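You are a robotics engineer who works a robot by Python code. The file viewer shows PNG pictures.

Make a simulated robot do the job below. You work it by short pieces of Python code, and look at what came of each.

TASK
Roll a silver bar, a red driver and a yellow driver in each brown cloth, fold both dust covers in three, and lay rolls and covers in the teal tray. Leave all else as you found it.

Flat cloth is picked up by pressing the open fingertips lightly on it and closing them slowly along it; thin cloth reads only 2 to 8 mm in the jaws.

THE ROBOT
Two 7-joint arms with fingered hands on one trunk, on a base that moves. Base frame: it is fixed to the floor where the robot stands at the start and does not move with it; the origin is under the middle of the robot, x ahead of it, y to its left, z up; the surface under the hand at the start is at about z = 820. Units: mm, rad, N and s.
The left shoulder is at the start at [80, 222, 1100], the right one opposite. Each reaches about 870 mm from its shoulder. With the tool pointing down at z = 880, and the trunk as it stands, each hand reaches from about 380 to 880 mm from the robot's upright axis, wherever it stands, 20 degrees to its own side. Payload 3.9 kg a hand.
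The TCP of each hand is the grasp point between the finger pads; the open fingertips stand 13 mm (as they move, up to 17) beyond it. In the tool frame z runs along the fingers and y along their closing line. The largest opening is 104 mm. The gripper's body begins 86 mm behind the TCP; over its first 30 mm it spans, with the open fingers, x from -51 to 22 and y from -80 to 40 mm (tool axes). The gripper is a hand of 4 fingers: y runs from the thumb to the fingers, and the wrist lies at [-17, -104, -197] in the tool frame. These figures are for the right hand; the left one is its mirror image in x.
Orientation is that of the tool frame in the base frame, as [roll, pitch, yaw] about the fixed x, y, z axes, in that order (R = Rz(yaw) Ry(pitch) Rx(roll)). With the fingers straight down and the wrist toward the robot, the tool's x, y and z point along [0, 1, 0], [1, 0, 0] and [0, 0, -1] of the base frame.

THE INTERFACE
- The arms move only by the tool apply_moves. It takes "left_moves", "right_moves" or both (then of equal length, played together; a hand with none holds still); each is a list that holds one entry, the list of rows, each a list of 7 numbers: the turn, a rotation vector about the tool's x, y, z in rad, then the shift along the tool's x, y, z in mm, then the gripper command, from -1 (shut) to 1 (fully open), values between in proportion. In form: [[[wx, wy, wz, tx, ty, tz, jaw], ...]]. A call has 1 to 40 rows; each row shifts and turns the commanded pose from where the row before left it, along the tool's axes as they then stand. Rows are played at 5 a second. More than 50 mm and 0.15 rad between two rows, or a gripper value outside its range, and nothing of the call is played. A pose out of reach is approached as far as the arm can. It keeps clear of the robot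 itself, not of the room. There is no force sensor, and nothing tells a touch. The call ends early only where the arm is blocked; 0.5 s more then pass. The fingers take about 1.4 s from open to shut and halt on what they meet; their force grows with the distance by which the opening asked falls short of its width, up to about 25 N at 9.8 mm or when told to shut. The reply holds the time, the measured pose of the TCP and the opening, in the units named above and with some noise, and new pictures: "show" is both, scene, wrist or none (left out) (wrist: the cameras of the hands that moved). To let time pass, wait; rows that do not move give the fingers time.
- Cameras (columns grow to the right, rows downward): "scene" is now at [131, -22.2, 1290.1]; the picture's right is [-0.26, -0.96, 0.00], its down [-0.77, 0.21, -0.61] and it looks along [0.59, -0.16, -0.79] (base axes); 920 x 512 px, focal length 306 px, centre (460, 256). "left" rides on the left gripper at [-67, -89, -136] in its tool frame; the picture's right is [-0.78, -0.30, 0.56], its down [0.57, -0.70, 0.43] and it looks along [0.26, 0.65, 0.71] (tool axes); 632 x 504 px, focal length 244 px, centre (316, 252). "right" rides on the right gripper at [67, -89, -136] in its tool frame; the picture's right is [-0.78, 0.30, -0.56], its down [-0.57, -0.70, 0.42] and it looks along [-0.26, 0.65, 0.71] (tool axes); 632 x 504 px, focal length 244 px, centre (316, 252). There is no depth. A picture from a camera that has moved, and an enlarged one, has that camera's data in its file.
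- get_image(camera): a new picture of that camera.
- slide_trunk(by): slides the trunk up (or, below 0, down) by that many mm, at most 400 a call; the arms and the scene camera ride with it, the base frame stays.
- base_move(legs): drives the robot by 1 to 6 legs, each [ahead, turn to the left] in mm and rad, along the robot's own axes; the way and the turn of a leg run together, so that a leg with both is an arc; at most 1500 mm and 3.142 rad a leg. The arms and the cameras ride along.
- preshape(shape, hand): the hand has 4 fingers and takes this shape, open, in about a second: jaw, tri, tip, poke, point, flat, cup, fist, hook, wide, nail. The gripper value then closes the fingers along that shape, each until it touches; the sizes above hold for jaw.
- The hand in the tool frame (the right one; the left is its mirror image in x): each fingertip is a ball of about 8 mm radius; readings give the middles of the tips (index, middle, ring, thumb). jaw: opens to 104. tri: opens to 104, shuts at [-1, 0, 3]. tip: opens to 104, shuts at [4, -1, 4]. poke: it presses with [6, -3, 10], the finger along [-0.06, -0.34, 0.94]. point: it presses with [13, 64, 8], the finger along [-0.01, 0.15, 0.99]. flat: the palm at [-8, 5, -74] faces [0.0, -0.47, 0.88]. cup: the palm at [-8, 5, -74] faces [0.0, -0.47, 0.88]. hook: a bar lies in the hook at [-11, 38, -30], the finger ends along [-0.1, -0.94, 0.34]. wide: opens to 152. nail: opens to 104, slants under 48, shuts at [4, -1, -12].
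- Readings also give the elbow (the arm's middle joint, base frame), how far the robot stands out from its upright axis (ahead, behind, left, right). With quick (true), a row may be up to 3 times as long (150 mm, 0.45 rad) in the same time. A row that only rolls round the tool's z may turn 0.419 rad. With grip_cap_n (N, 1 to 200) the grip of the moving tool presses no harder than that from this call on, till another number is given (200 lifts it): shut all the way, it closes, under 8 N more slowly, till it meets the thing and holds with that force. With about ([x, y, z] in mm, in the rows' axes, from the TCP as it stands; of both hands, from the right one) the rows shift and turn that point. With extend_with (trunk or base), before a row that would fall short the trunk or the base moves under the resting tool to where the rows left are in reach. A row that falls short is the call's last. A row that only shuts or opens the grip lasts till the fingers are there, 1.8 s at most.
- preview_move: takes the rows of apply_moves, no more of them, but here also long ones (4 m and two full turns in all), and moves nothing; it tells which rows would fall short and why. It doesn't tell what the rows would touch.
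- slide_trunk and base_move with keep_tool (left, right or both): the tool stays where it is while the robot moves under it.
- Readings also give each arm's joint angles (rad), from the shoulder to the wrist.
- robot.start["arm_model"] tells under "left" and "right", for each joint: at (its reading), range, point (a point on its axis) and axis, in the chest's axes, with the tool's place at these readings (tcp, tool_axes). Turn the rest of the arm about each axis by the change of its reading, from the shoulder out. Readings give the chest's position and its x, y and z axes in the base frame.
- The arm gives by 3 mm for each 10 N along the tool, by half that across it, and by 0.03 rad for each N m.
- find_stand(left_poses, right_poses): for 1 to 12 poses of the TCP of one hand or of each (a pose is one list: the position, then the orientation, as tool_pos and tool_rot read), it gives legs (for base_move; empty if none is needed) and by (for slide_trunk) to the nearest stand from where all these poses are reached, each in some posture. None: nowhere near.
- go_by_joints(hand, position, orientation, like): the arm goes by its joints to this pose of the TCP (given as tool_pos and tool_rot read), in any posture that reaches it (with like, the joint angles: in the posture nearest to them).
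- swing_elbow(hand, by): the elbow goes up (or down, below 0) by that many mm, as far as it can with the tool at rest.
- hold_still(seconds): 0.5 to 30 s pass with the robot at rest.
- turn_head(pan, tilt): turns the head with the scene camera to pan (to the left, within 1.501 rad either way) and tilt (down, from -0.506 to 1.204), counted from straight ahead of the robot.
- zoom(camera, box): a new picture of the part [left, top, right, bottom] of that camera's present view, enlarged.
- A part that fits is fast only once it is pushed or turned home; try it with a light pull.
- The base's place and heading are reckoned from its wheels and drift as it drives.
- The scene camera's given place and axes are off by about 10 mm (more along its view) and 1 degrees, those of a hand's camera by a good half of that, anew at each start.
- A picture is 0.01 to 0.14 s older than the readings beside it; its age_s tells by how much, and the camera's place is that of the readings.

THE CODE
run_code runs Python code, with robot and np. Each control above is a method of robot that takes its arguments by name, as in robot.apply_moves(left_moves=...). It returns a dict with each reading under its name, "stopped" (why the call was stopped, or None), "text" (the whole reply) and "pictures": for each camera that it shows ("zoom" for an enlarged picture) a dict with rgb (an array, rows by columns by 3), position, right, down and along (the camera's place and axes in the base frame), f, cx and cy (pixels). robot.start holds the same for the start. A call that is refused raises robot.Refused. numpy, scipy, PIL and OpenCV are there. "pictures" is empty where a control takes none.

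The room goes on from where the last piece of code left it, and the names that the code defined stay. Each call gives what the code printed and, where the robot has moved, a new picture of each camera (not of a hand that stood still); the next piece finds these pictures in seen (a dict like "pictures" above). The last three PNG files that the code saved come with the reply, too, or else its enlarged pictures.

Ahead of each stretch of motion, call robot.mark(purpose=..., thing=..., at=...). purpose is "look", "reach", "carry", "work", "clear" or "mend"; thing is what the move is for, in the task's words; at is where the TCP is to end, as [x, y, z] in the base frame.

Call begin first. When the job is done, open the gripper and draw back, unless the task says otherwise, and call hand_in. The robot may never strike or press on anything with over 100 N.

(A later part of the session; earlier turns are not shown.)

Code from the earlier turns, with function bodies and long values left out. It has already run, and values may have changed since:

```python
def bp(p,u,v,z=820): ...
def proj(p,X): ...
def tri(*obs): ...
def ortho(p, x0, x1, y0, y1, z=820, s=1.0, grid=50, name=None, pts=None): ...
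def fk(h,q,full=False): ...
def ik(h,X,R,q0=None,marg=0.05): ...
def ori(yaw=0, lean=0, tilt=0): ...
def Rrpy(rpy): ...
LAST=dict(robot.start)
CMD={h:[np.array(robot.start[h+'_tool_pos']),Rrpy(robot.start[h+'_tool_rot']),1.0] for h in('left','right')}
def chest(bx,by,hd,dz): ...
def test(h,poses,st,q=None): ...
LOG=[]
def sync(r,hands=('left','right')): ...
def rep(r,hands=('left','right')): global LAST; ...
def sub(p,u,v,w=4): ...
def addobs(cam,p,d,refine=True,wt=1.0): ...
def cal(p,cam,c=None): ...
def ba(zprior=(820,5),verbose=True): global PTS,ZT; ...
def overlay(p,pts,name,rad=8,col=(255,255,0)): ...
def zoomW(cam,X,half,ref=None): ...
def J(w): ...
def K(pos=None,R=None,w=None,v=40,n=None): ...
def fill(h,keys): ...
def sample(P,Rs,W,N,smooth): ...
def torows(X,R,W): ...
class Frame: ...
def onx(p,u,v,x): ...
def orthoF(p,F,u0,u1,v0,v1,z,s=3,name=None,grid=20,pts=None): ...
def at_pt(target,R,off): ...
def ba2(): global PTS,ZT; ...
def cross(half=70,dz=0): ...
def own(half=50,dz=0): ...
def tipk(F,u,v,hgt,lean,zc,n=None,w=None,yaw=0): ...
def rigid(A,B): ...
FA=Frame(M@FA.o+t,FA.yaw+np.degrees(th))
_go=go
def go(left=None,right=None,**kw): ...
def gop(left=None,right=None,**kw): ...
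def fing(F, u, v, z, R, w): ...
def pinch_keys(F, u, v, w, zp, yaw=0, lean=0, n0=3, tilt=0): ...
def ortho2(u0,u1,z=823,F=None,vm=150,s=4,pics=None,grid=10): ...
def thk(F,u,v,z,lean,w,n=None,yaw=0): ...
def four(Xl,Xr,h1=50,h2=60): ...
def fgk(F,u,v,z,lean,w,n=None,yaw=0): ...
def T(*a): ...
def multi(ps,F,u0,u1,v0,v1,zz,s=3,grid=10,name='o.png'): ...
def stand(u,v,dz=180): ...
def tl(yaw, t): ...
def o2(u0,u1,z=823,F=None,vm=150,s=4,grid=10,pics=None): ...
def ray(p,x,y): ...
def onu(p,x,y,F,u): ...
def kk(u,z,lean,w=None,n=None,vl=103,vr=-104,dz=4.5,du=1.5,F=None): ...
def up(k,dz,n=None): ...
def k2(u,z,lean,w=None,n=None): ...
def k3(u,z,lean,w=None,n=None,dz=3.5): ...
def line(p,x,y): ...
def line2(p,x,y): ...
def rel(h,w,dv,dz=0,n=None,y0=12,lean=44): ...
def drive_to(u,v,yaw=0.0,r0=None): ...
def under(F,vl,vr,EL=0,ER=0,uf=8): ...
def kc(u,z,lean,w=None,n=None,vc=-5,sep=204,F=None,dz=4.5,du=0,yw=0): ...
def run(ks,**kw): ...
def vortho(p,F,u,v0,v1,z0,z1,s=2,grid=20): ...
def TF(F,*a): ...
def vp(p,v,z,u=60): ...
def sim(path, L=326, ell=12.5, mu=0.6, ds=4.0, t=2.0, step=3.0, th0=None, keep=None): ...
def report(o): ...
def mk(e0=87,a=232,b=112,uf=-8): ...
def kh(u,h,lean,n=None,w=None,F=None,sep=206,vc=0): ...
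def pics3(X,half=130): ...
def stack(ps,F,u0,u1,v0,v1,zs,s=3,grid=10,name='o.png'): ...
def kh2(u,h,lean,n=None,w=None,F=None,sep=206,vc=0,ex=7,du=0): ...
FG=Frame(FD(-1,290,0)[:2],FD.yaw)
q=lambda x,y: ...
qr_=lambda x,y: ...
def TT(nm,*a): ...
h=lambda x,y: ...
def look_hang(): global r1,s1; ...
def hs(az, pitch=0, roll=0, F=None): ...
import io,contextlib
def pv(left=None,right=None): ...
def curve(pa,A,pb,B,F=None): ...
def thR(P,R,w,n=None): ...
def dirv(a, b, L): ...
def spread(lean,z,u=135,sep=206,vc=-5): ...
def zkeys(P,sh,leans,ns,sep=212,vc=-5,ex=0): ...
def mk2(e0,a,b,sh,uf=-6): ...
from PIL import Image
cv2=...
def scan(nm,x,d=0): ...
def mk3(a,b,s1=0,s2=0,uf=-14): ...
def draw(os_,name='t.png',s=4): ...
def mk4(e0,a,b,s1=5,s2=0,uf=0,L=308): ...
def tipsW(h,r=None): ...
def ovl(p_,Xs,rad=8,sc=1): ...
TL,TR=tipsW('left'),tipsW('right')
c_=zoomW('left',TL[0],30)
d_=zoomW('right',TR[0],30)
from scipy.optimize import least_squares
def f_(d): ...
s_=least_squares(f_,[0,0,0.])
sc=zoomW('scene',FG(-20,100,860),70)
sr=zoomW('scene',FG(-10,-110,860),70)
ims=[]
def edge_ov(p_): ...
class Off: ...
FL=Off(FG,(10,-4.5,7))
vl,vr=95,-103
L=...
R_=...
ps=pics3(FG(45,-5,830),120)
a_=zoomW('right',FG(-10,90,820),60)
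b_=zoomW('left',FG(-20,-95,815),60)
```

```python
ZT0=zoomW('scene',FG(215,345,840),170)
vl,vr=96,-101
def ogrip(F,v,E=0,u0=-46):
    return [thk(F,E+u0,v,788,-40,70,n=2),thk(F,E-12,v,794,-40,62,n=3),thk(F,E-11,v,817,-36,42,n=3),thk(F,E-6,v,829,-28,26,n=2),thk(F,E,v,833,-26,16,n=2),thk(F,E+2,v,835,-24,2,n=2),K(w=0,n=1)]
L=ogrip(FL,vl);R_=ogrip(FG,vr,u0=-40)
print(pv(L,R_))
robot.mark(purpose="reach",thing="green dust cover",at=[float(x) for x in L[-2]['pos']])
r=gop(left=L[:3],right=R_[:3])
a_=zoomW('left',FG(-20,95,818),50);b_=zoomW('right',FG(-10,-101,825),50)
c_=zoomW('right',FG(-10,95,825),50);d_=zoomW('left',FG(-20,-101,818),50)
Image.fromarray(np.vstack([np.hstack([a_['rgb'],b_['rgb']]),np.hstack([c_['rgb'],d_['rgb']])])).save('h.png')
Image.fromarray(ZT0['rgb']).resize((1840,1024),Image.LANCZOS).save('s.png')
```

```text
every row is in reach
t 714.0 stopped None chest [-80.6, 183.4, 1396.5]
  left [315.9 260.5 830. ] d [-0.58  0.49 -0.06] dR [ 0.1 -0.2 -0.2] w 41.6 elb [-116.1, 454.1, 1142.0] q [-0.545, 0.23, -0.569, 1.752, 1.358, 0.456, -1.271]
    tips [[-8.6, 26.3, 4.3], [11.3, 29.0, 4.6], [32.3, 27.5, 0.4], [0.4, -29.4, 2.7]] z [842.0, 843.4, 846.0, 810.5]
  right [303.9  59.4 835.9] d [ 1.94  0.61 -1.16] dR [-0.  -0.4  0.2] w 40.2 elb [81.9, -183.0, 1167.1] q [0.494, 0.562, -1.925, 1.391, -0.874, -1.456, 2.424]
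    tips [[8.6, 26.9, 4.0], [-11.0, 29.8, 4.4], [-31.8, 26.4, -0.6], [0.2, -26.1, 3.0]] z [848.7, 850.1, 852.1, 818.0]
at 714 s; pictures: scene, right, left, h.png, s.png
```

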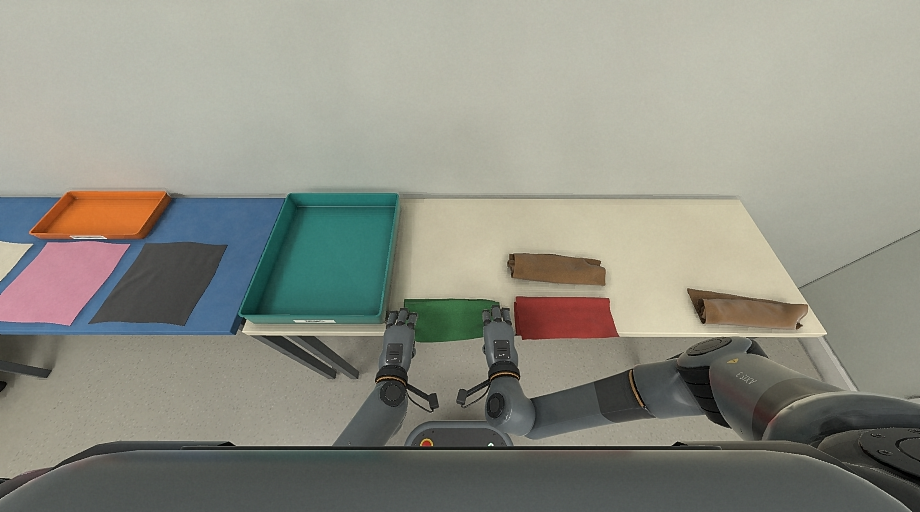

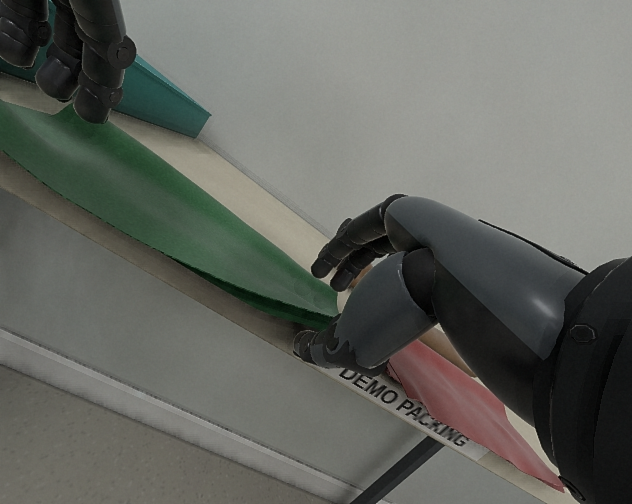

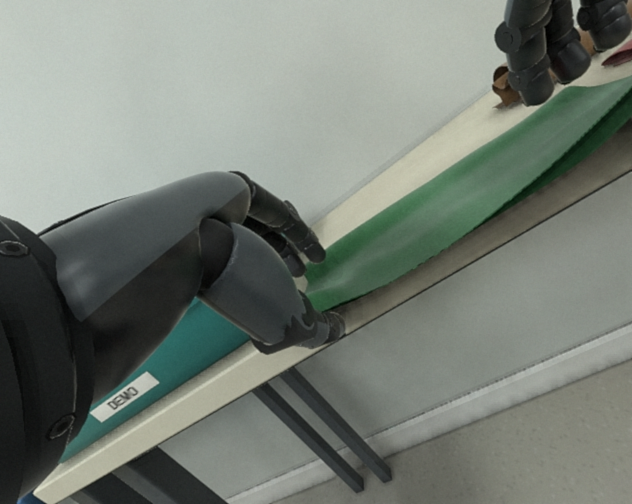

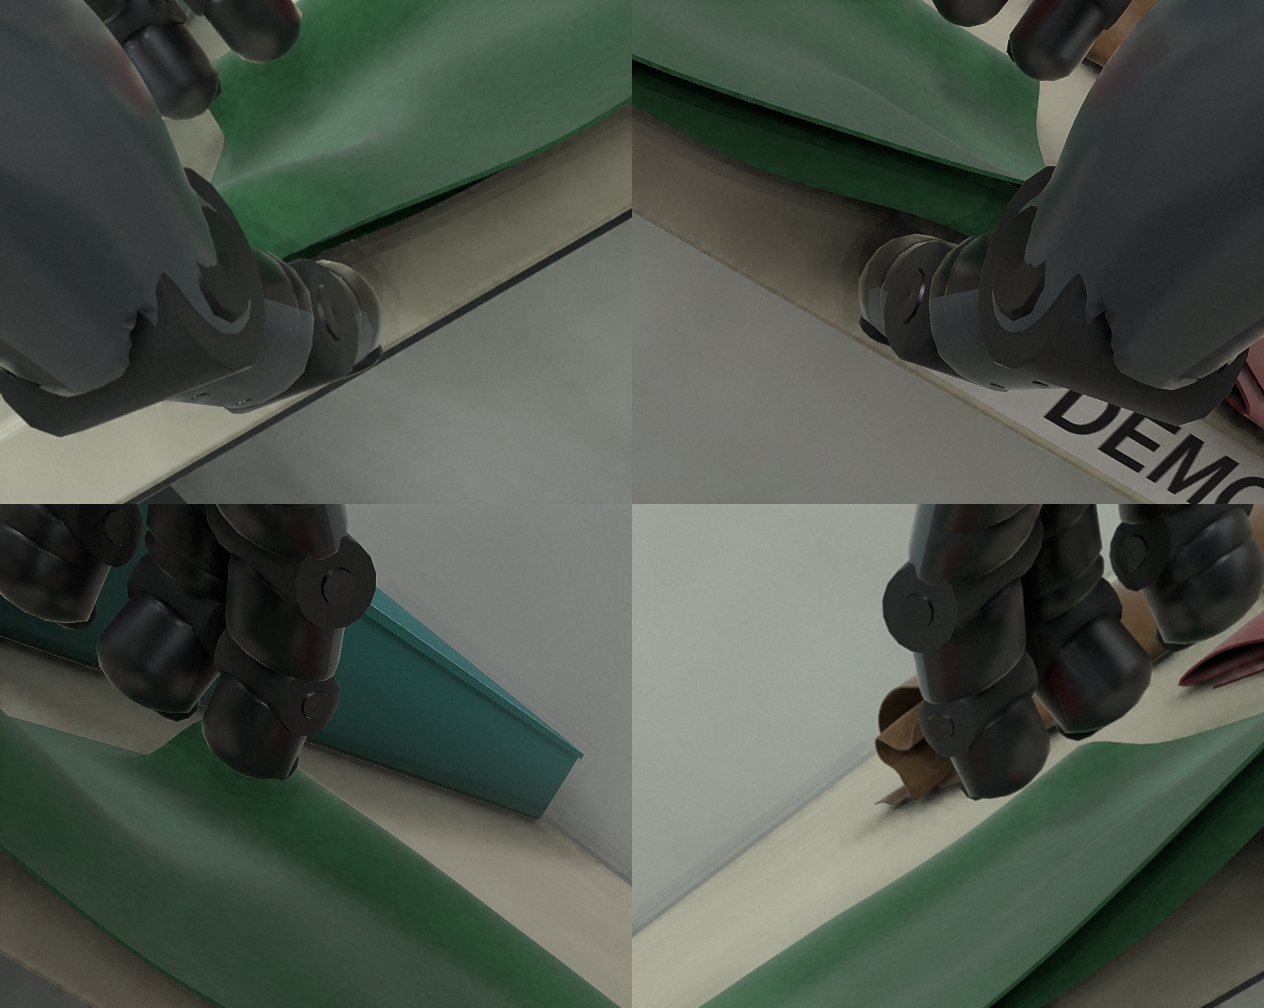

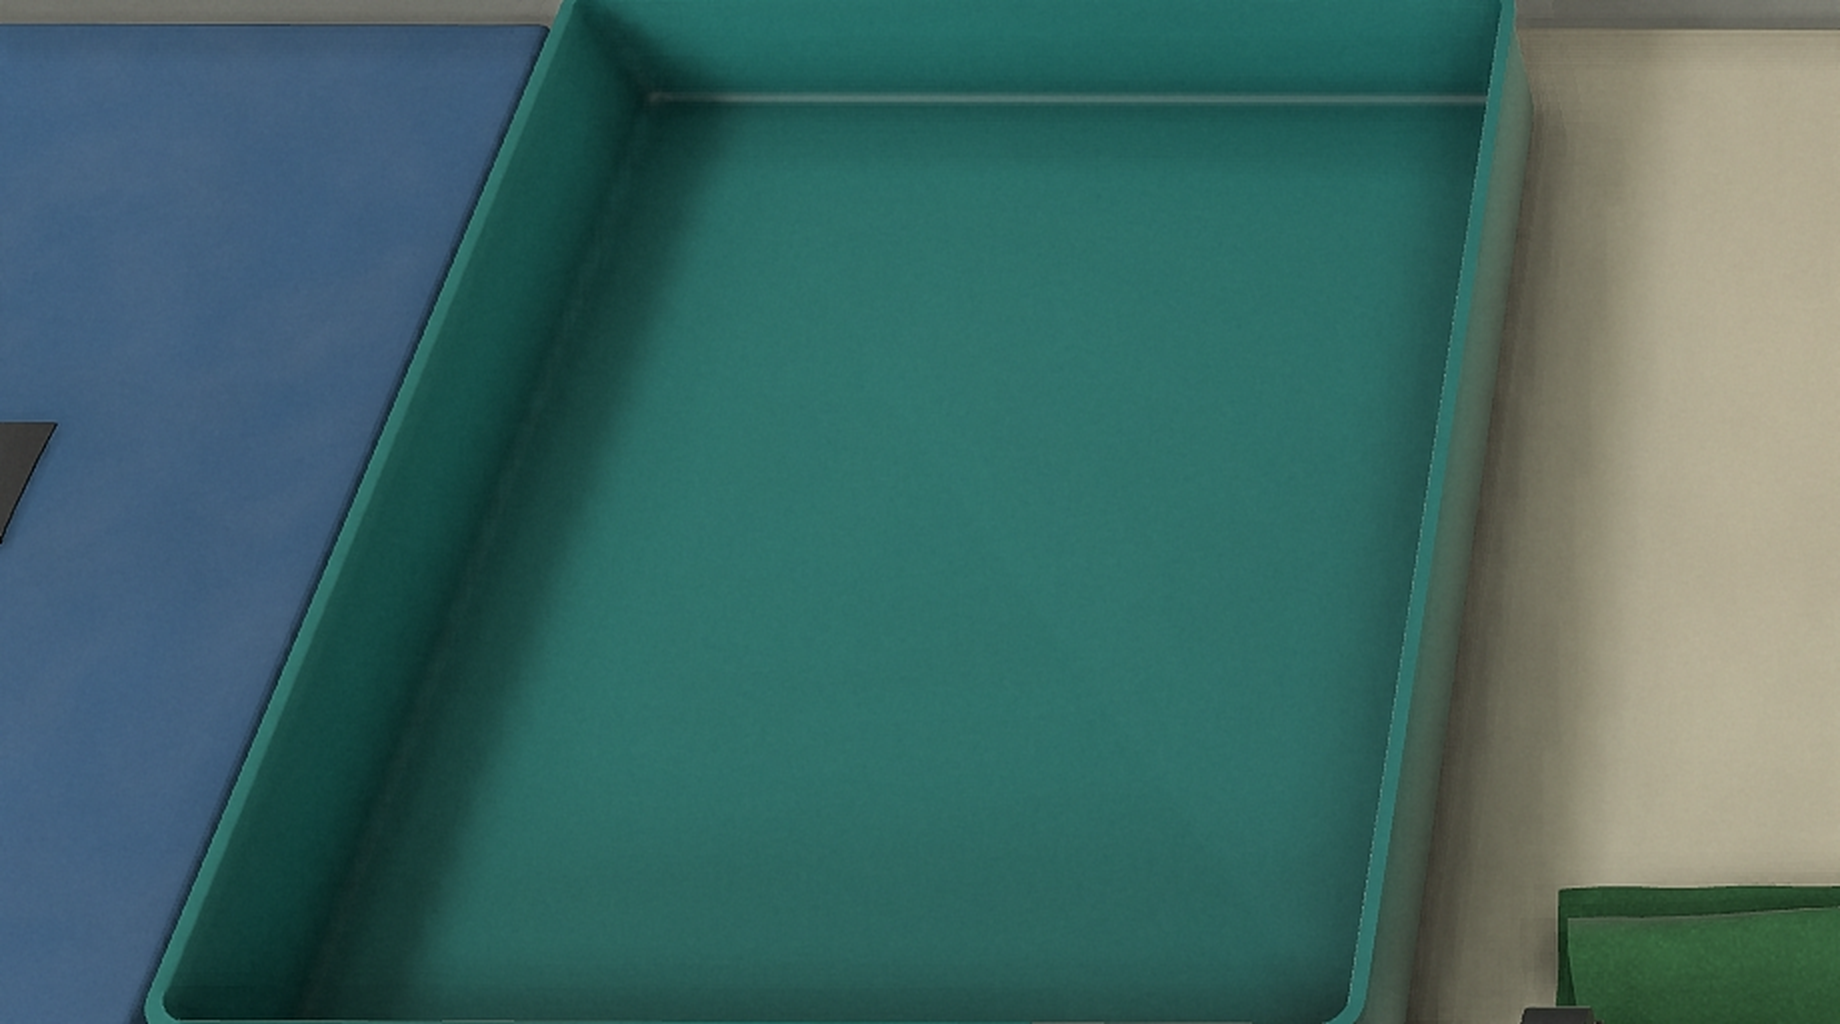

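```python
r=gop(left=L[3:],right=R_[3:],grip_cap_n=15)
four(CMD['left'][0],CMD['right'][0],45,60)
ZT1=zoomW('scene',FG(215,345,840),215)
```

```text
t 717.1 stopped None chest [-80.8, 183.4, 1396.0]
  left [313.5 260.9 834.6] d [-1.4   0.7  -0.21] dR [ 0.2 -0.4 -0.2] w 0.0 elb [-109.8, 474.9, 1142.9] q [-0.532, 0.295, -0.461, 1.885, 2.238, 0.408, -2.047]
    tips [[-7.5, 5.0, 4.8], [11.3, 5.0, 4.2], [29.2, 0.5, -0.1], [-0.4, -10.2, 4.2]] z [832.3, 832.9, 835.0, 826.6]
  right [302.3  59.6 841.4] d [ 1.92  0.62 -0.41] dR [-0.1 -0.5  0.2] w 0.0 elb [89.1, -207.0, 1186.1] q [0.538, 0.661, -1.88, 1.592, -0.705, -1.33, 2.29]
    tips [[7.6, 1.9, 3.4], [-11.0, 1.0, 2.8], [-29.0, 0.8, 1.4], [-0.3, -12.9, 2.6]] z [839.1, 839.3, 840.5, 833.7]
at 717 s; pictures: scene, right, left, x.png
```

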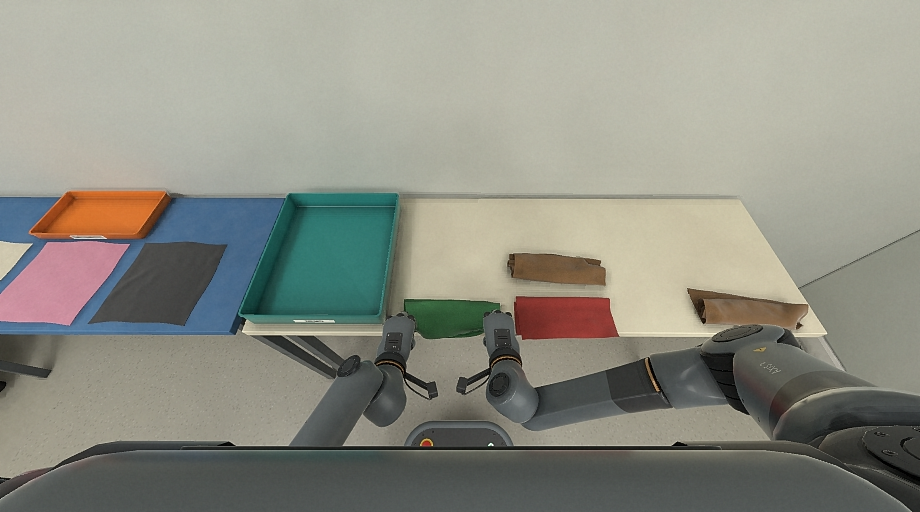

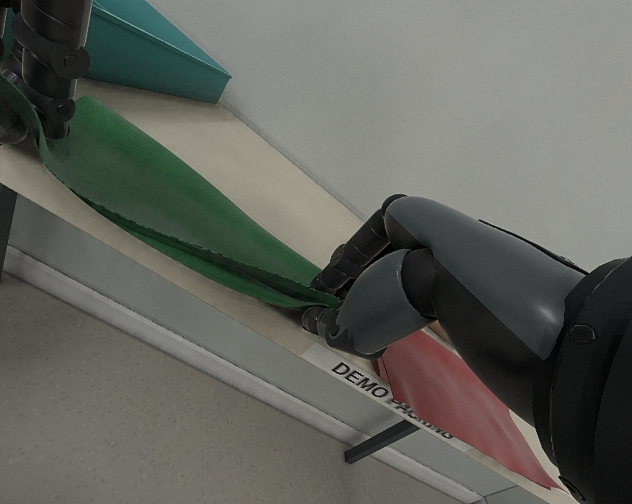

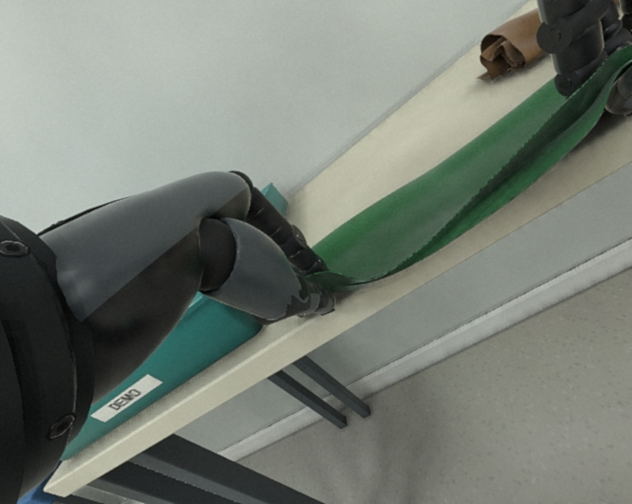

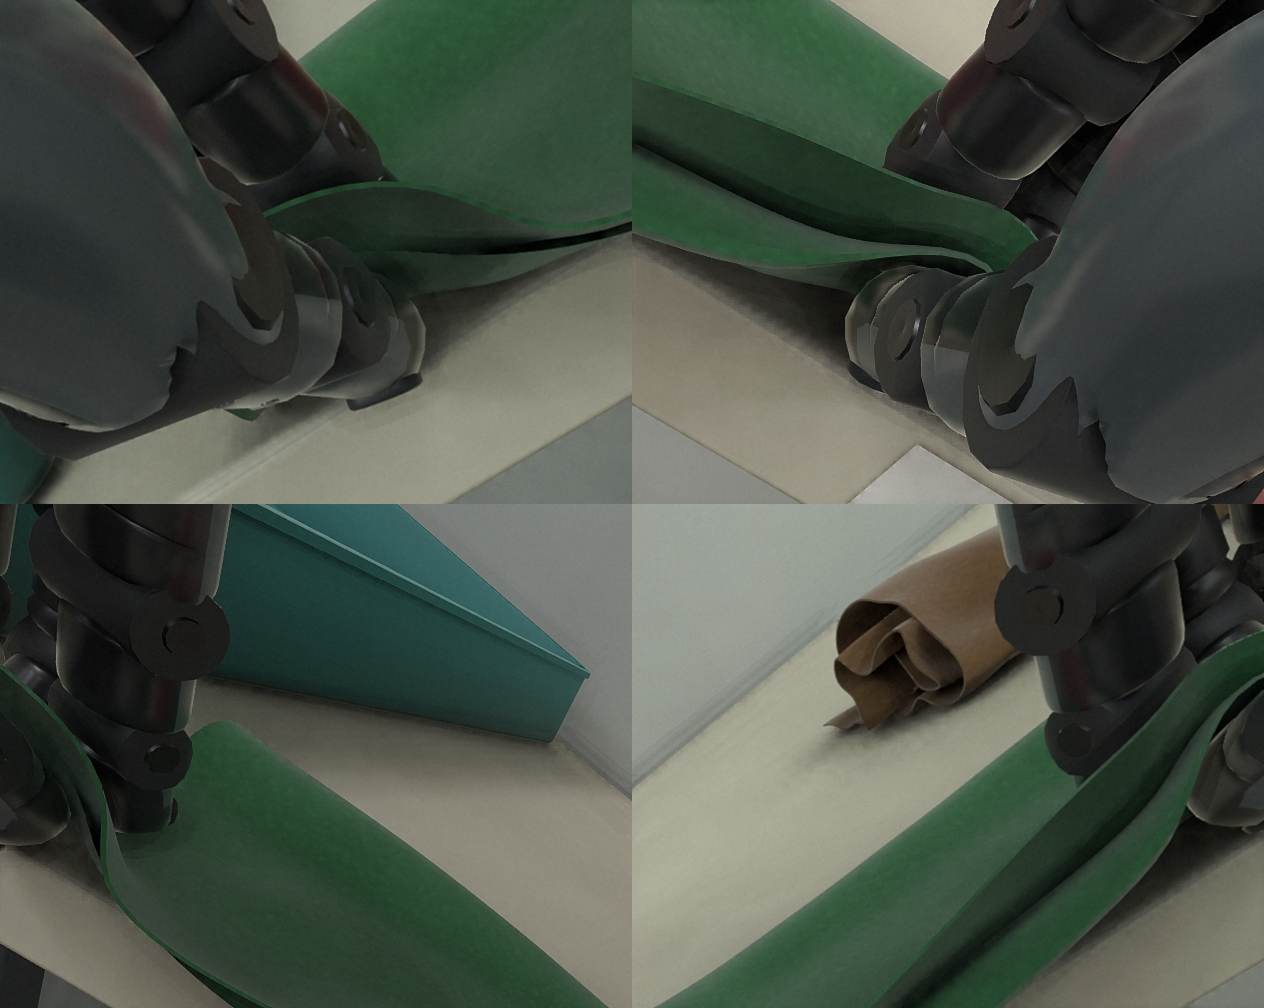

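```python
def pair(Fl,Fr,u,z,lean,w=None,n=None,vl=96,vr=-101,dul=0): return K(Fl(u+dul,vl,z),Fl.R(0,lean),w,n=n),K(Fr(u,vr,z),Fr.R(0,lean),w,n=n)
ks=[pair(FL,FG,18,872,-27,n=3),pair(FL,FG,42,930,-32,n=3),pair(FL,FG,50,1010,-36,n=4)]
robot.mark(purpose="carry",thing="green dust cover",at=[float(x) for x in ks[-1][0]['pos']])
r=run(ks)
Image.fromarray(np.hstack([np.array((orthoF(ZT1,FG,-20,470,140,560,z_,s=2,name='/tmp/a.jpg',grid=20),Image.open('/tmp/a.jpg').convert('RGB'))[1]) for z_ in (874,825)])).save('o.png')
```

```text
t 719.8 stopped None chest [-80.4, 183.4, 1396.0]
  left [ 353.4  255.4 1003.1] d [-1.29  0.06  0.1 ] dR [ 0.2 -0.  -0.2] w 0.0 elb [-113.9, 512.2, 1160.0] q [-0.565, 0.431, -0.442, 2.318, 2.393, 0.564, -2.199]
    tips [[-7.5, 5.0, 4.8], [11.3, 5.0, 4.2], [29.2, 0.5, -0.1], [-0.4, -10.2, 4.2]] z [1002.1, 1002.7, 1003.6, 993.7]
  right [ 342.2   54.6 1010. ] d [2.03 0.48 0.  ] dR [ 0.1 -0.3  0.4] w 0.0 elb [104.1, -253.9, 1241.9] q [0.667, 0.881, -1.799, 2.039, -0.757, -1.518, 2.084]
    tips [[7.6, 1.9, 3.4], [-11.0, 1.0, 2.8], [-29.0, 0.8, 1.4], [-0.9, -12.0, 2.4]] z [1008.4, 1008.3, 1009.3, 1001.0]
at 720 s; pictures: scene, right, left, o.png
```

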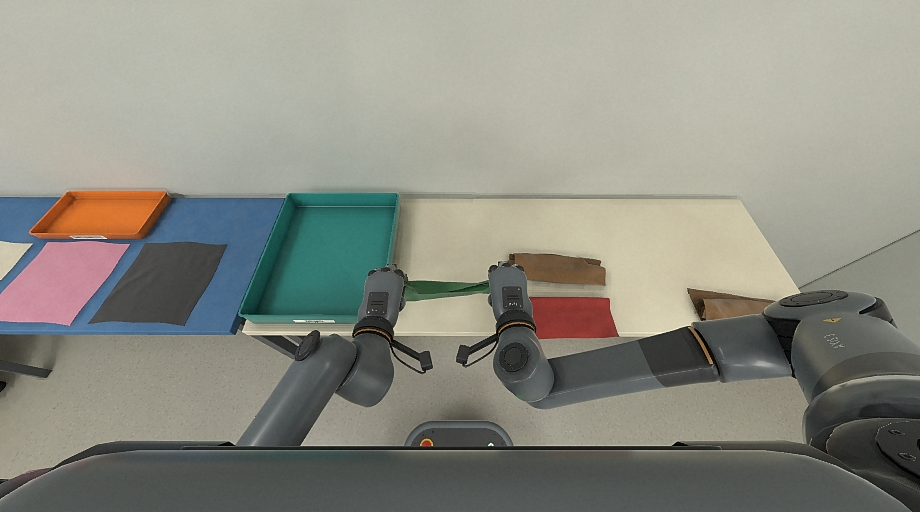

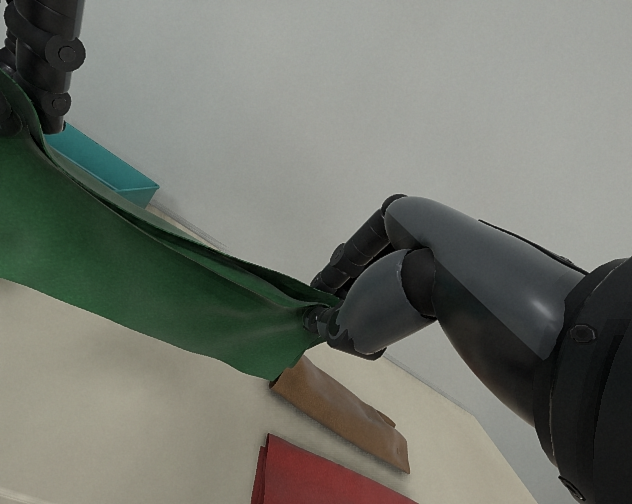

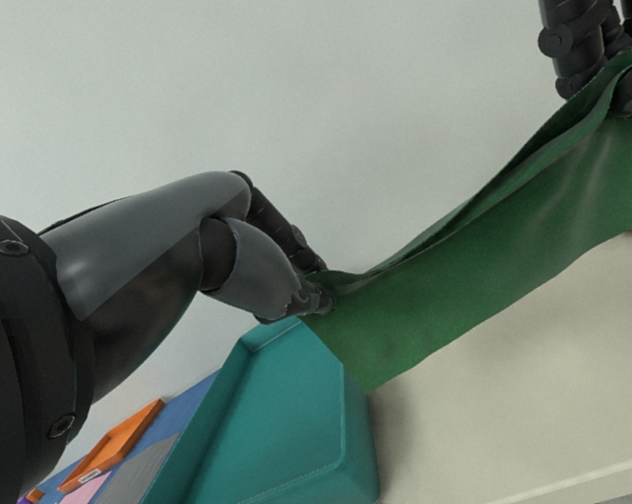

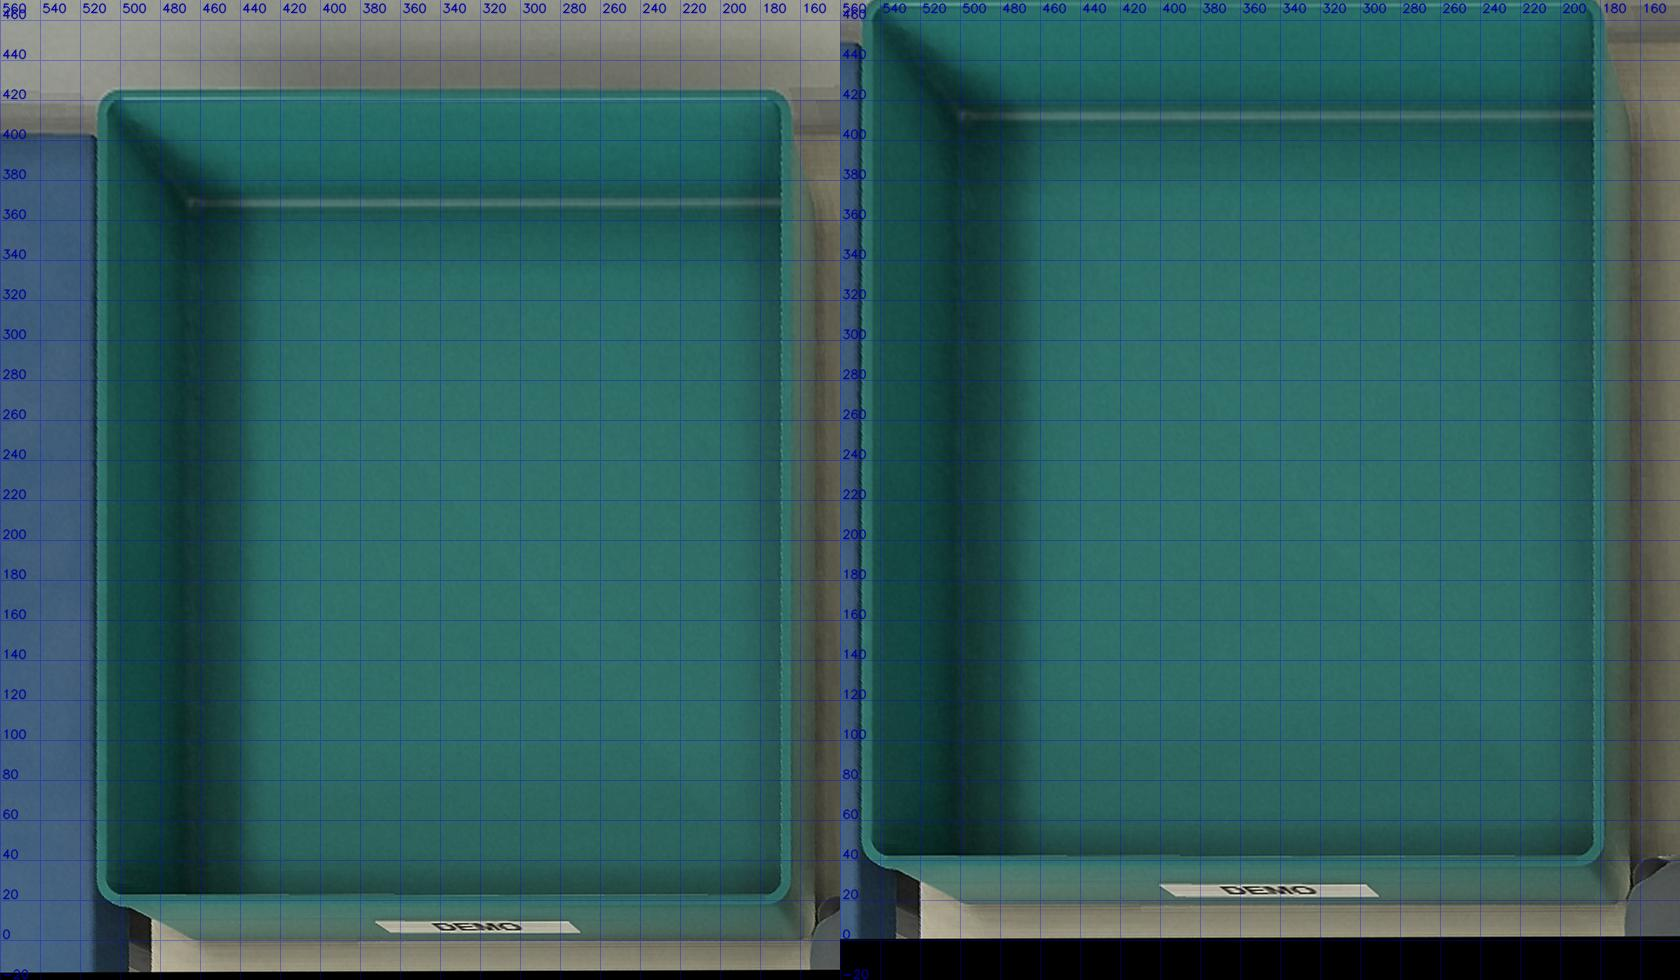

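```python
Ps=[(200,1010,-36),(395,975,-32),(405,925,-30),(380,895,-28),(345,865,-26),(322,846,-24)]
kp=[pair(FL,FG,u_,z_,l_,n=4,vl=96-20,vr=-101-20) for u_,z_,l_ in Ps]
print(pv([k[0] for k in kp],[k[1] for k in kp]))
b0=np.array(LAST['robot x, y, heading']);print(FG.inv(np.r_[b0[:2],0]))
t_=FA.inv(FG(-383,322,0));legs=drive_to(t_[0],t_[1],1.2);print(legs)
```

```text
right hand would fall short: row 14 (row 14: the arm is stretched; short by 7.0 mm and 0.0 rad; another posture of the arm reaches the last pose; with
[-382.98  -21.76    0.  ]
[[0, -1.568352096956286], [-343.76094670322794, 0], [0, 1.5707292630918817]]
at 720 s; pictures: scene
```

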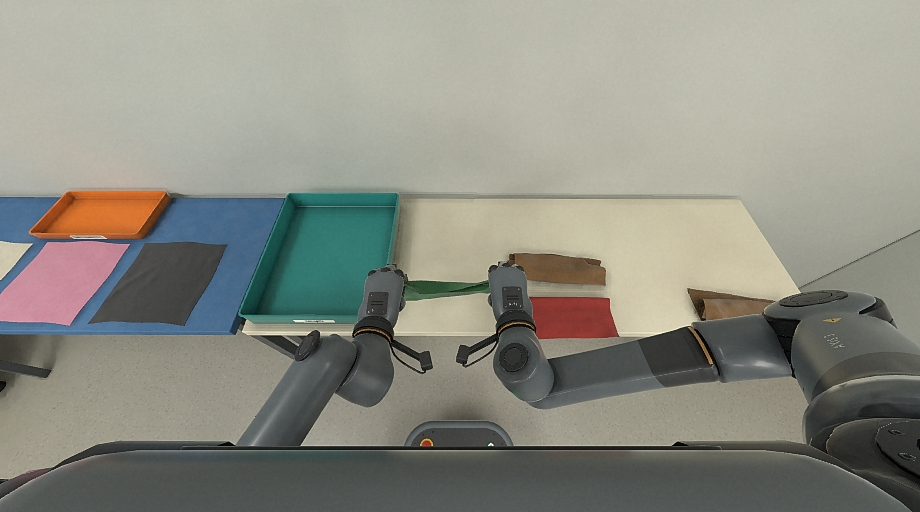

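```python
print([ (k,v) for k,v in LAST.items() if 'stand' in k or 'trunk' in k or 'head' in k])
for du in (0,30,45):
    kp=[pair(FL,FG,u_-du,z_,l_,n=4,vl=96-20,vr=-101-20) for u_,z_,l_ in Ps]
    b=io.StringIO()
    with contextlib.redirect_stdout(b): r=_go(left=[k[0] for k in kp],right=[k[1] for k in kp],preview=True)
    print(du,r['text'][:900])
print([(l.get('clock'),[v for k,v in l.items() if 'stand' in k]) for l in LOG[::15]])
```

```text
[('trunk travel left (down, up)', [-849.0, 91.0]), ('robot x, y, heading', [-80.0, 185.3, -0.124]), ('stands out', [460.0, 240.0, 390.0, 490.0]), ('head pan, tilt', [0.002, 1.002])]
0 right hand would fall short: row 14 (row 14: the arm is stretched; short by 7.0 mm and 0.0 rad; another posture of the arm reaches the last pose; with extend_with the robot looks for a place from which the rows are in reach)
left fingertips at the last pose, as now bent (base frame): [[627.0, 194.0, 837.0], [630.0, 212.0, 838.0], [626.0, 230.0, 840.0], [614.0, 203.0, 832.0]]
right fingertips at the last pose, as now bent (base frame): [[615.0, 9.0, 844.0], [611.0, -9.0, 845.0], [608.0, -27.0, 846.0], [601.0, 3.0, 840.0]]
30 every row is in reach
left fingertips at the last pose, as now bent (base frame): [[597.0, 198.0, 837.0], [600.0, 215.0, 838.0], [596.0, 234.0, 840.0], [584.0, 206.0, 832.0]]
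right fingertips at the last pose, as now bent (base frame): [[585.0, 12.0, 844.0], [582.0, -6.0, 845.0], [579.0, -23.0, 846.0], [571.0, 7.0, 840.0]]
45 every row is in reach
left fingertips at the last pose, as now bent (base frame): [[582.0, 200.0, 837.0], [585.0, 217.0, 837.0], [581.0, 236.0, 840.0], [569.0, 208.0, 832.0]]
right fingertips at the last pose, as now bent (base frame): [[570.0, 14.0, 844.0], [567.0, -4.0, 844.0], [564.0, -22.0, 846.0], [556.0, 9.0, 840.0]]
[(4.2, [[560.0, 240.0, 460.0, 580.0]]), (34.6, [[700.0, 240.0, 450.0, 580.0]]), (67.0, [[440.0, 240.0, 380.0, 500.0]]), (103.1, [[420.0, 240.0, 410.0, 390.0]]), (146.6, [[800.0, 240.0, 300.0, 300.0]]), (189.0, [[760.0, 240.0, 300.0, 350.0]]), (238.9, [[580.0, 240.0, 350.0, 520.0]]), (283.7, [[670.0, 240.0, 330.0, 540.0]]), (330.0, [[440.0, 240.0, 440.0, 360.0]]), (386.2, [[650.0, 240.0, 440.0, 440.0]]), (432.4, [[600.0, 240.0, 380.0, 340.0]]), (491.9, [[530.0, 240.0, 540.0, 550.0]]), (552.8, [[550.0, 240.0, 500.0, 500.0]]), (645.7, [[410.0, 240.0, 300.0, 470.0]])]
at 720 s; pictures: scene
```

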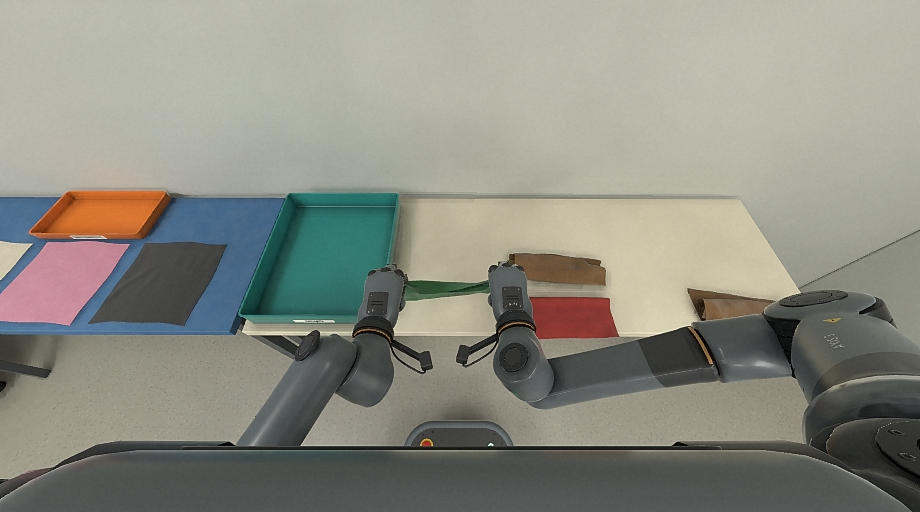

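```python
t_=FA.inv(FG(-342,325,0));legs=drive_to(t_[0],t_[1],1.2);print(legs)
assert legs[1][0]>0
robot.mark(purpose="carry",thing="green dust cover",at=[float(x) for x in FG(81,447,1003)])
r=robot.base_move(legs=legs);sync(r);rep(r);print(r['robot x, y, heading'],FG.inv(np.r_[r['robot x, y, heading'][:2],0]))
ZT=zoomW('scene',FG(215,340,860),235)
Image.fromarray(np.hstack([np.array((orthoF(ZT,FG,-40,470,120,560,z_,s=2,name='/tmp/a.jpg',grid=20),Image.open('/tmp/a.jpg').convert('RGB'))[1]) for z_ in (877,823)])).save('o.png')
```

```text
[[0, 1.4555483942254543], [349.1736870606875, 0], [0, -1.4531712280898588]]
t 729.9 stopped None chest [-4.2, 518.2, 1395.8]
  left [ 429.2  591.  1002.7] d [0. 0. 0.] dR [0. 0. 0.] w 0.0 elb [-38.0, 846.9, 1160.0] q [-0.565, 0.433, -0.443, 2.318, 2.389, 0.565, -2.194]
    tips [[-7.5, 5.0, 4.8], [11.0, 4.9, 4.9], [29.2, 0.5, -0.1], [1.6, -9.3, 4.3]] z [1001.7, 1001.7, 1003.2, 993.8]
  right [ 418.   390.5 1009.4] d [0. 0. 0.] dR [0. 0. 0.] w 0.0 elb [181.0, 82.9, 1239.9] q [0.66, 0.873, -1.794, 2.035, -0.756, -1.527, 2.08]
    tips [[7.6, 1.9, 3.4], [-11.0, 0.2, 2.7], [-29.0, 0.8, 1.4], [-0.9, -12.0, 2.4]] z [1007.8, 1007.3, 1008.7, 1000.4]
[-2.9, 515.7, -0.122] [-346.53  315.55    0.  ]
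at 730 s; pictures: scene, right, left, o.png
```

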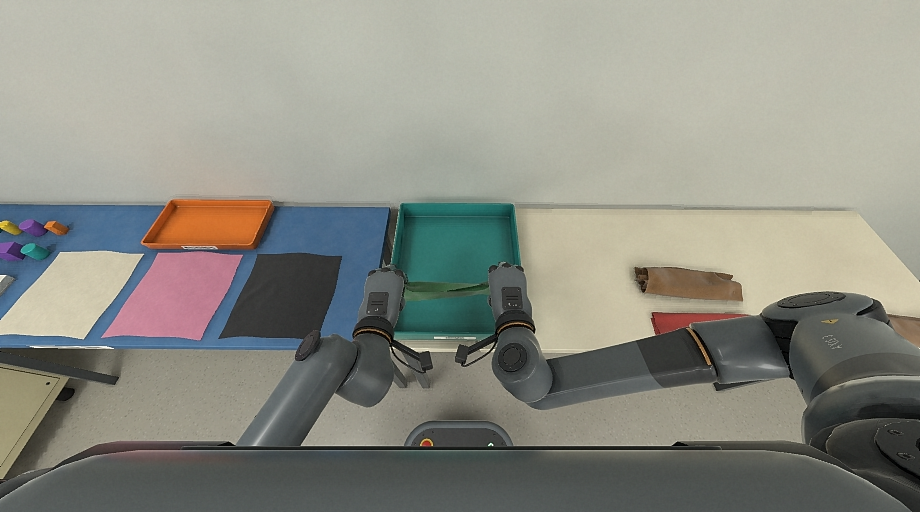

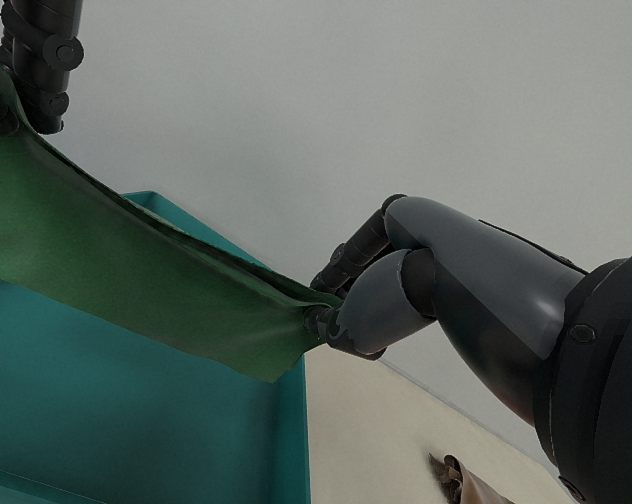

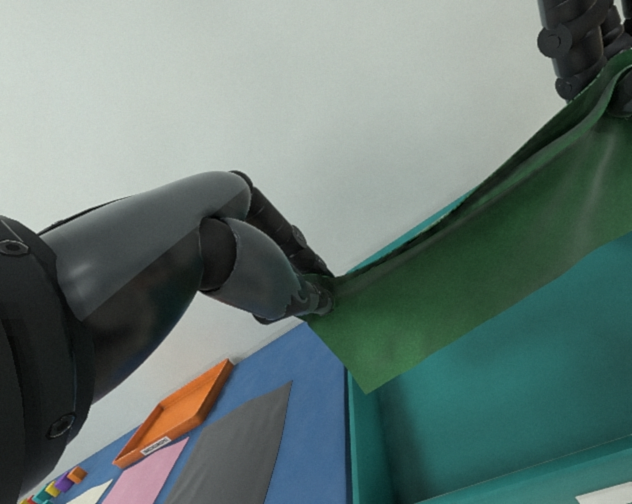

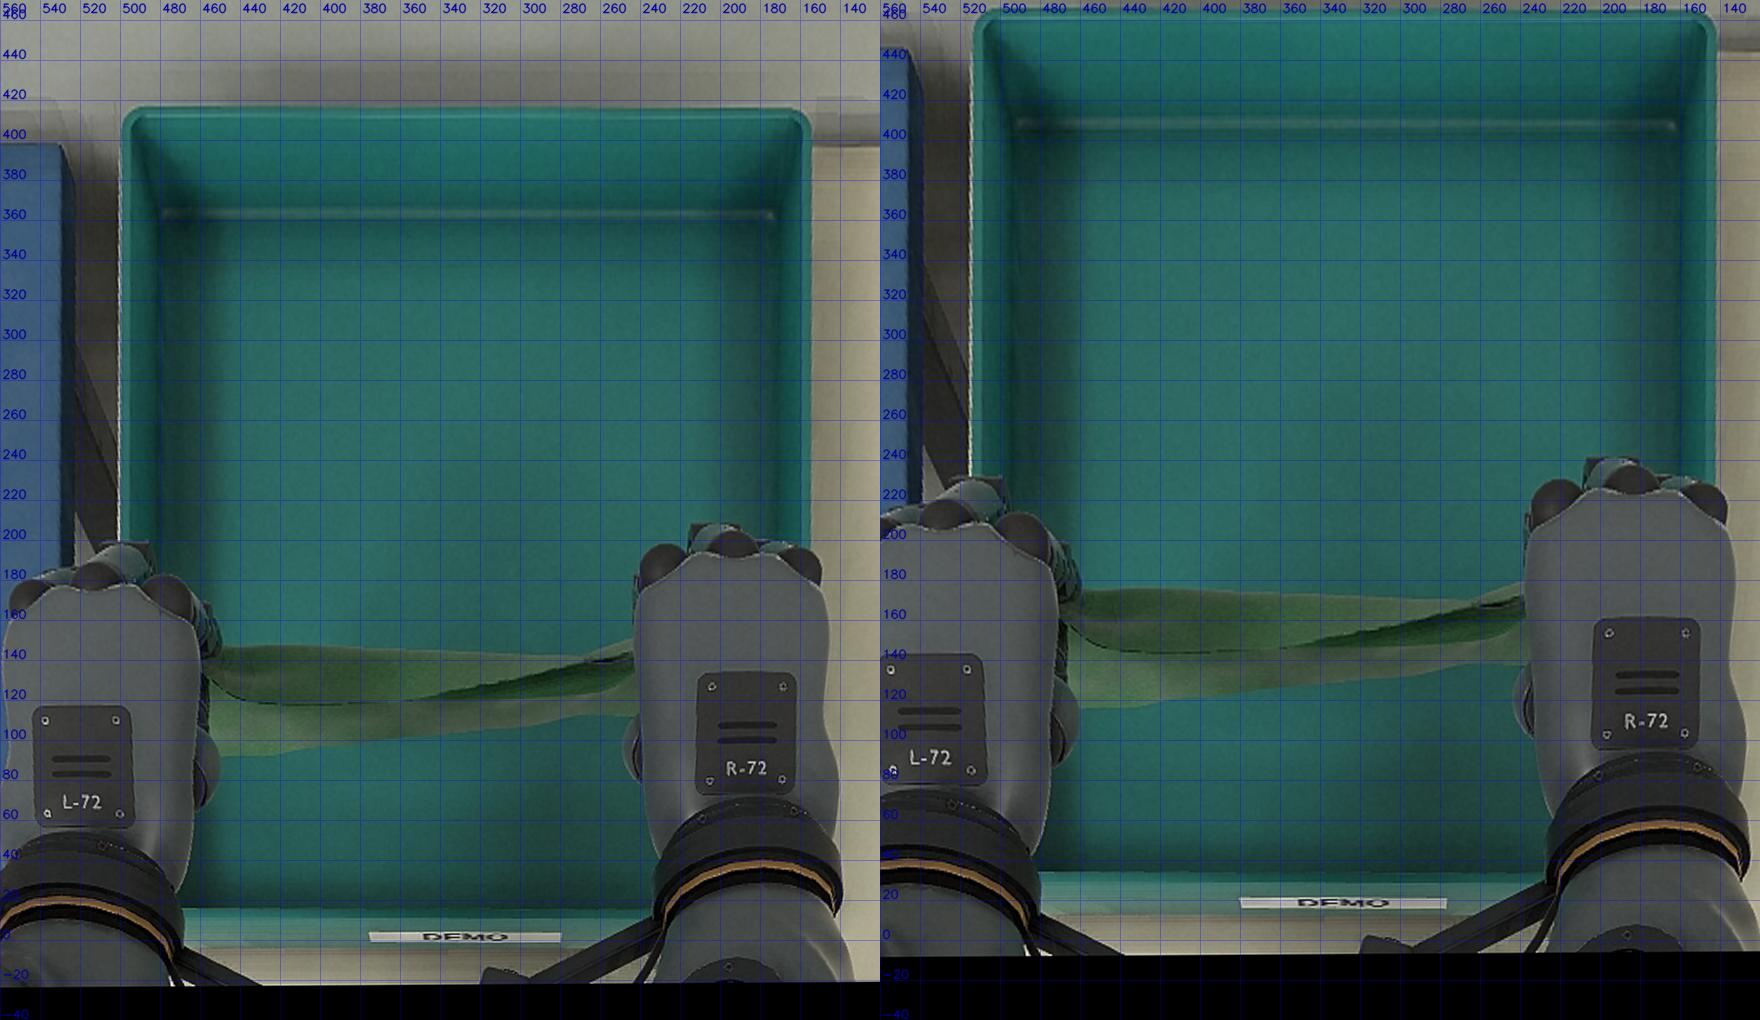

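```python
four(CMD['left'][0],CMD['right'][0],45,60)
pl=cal(robot.get_image(camera='left')['pictures']['left'],'left');pr=cal(robot.get_image(camera='right')['pictures']['right'],'right')
zs=zoomW('scene',(CMD['left'][0]+CMD['right'][0])/2,85)
Image.fromarray(zs['rgb']).resize((1840,1024),Image.LANCZOS).save('s.png')
print(FG.inv(CMD['left'][0]),FG.inv(CMD['right'][0]))
for u_ in (85,95,105): print(u_,onu(pl,367,393,FG,u_-10)+[10,-4.5,7],onu(pr,273,382,FG,u_))
```

```text
[  73.24  442.72 1002.7 ] [  86.45  242.34 1009.4 ]
85 [ 85.  466.2 905.6] [ 85.  230.1 932.1]
95 [ 95.  471.8 895.7] [ 95.  224.8 923.2]
105 [105.  477.4 885.8] [105.  219.5 914.3]
at 730 s; pictures: x.png, s.png
```

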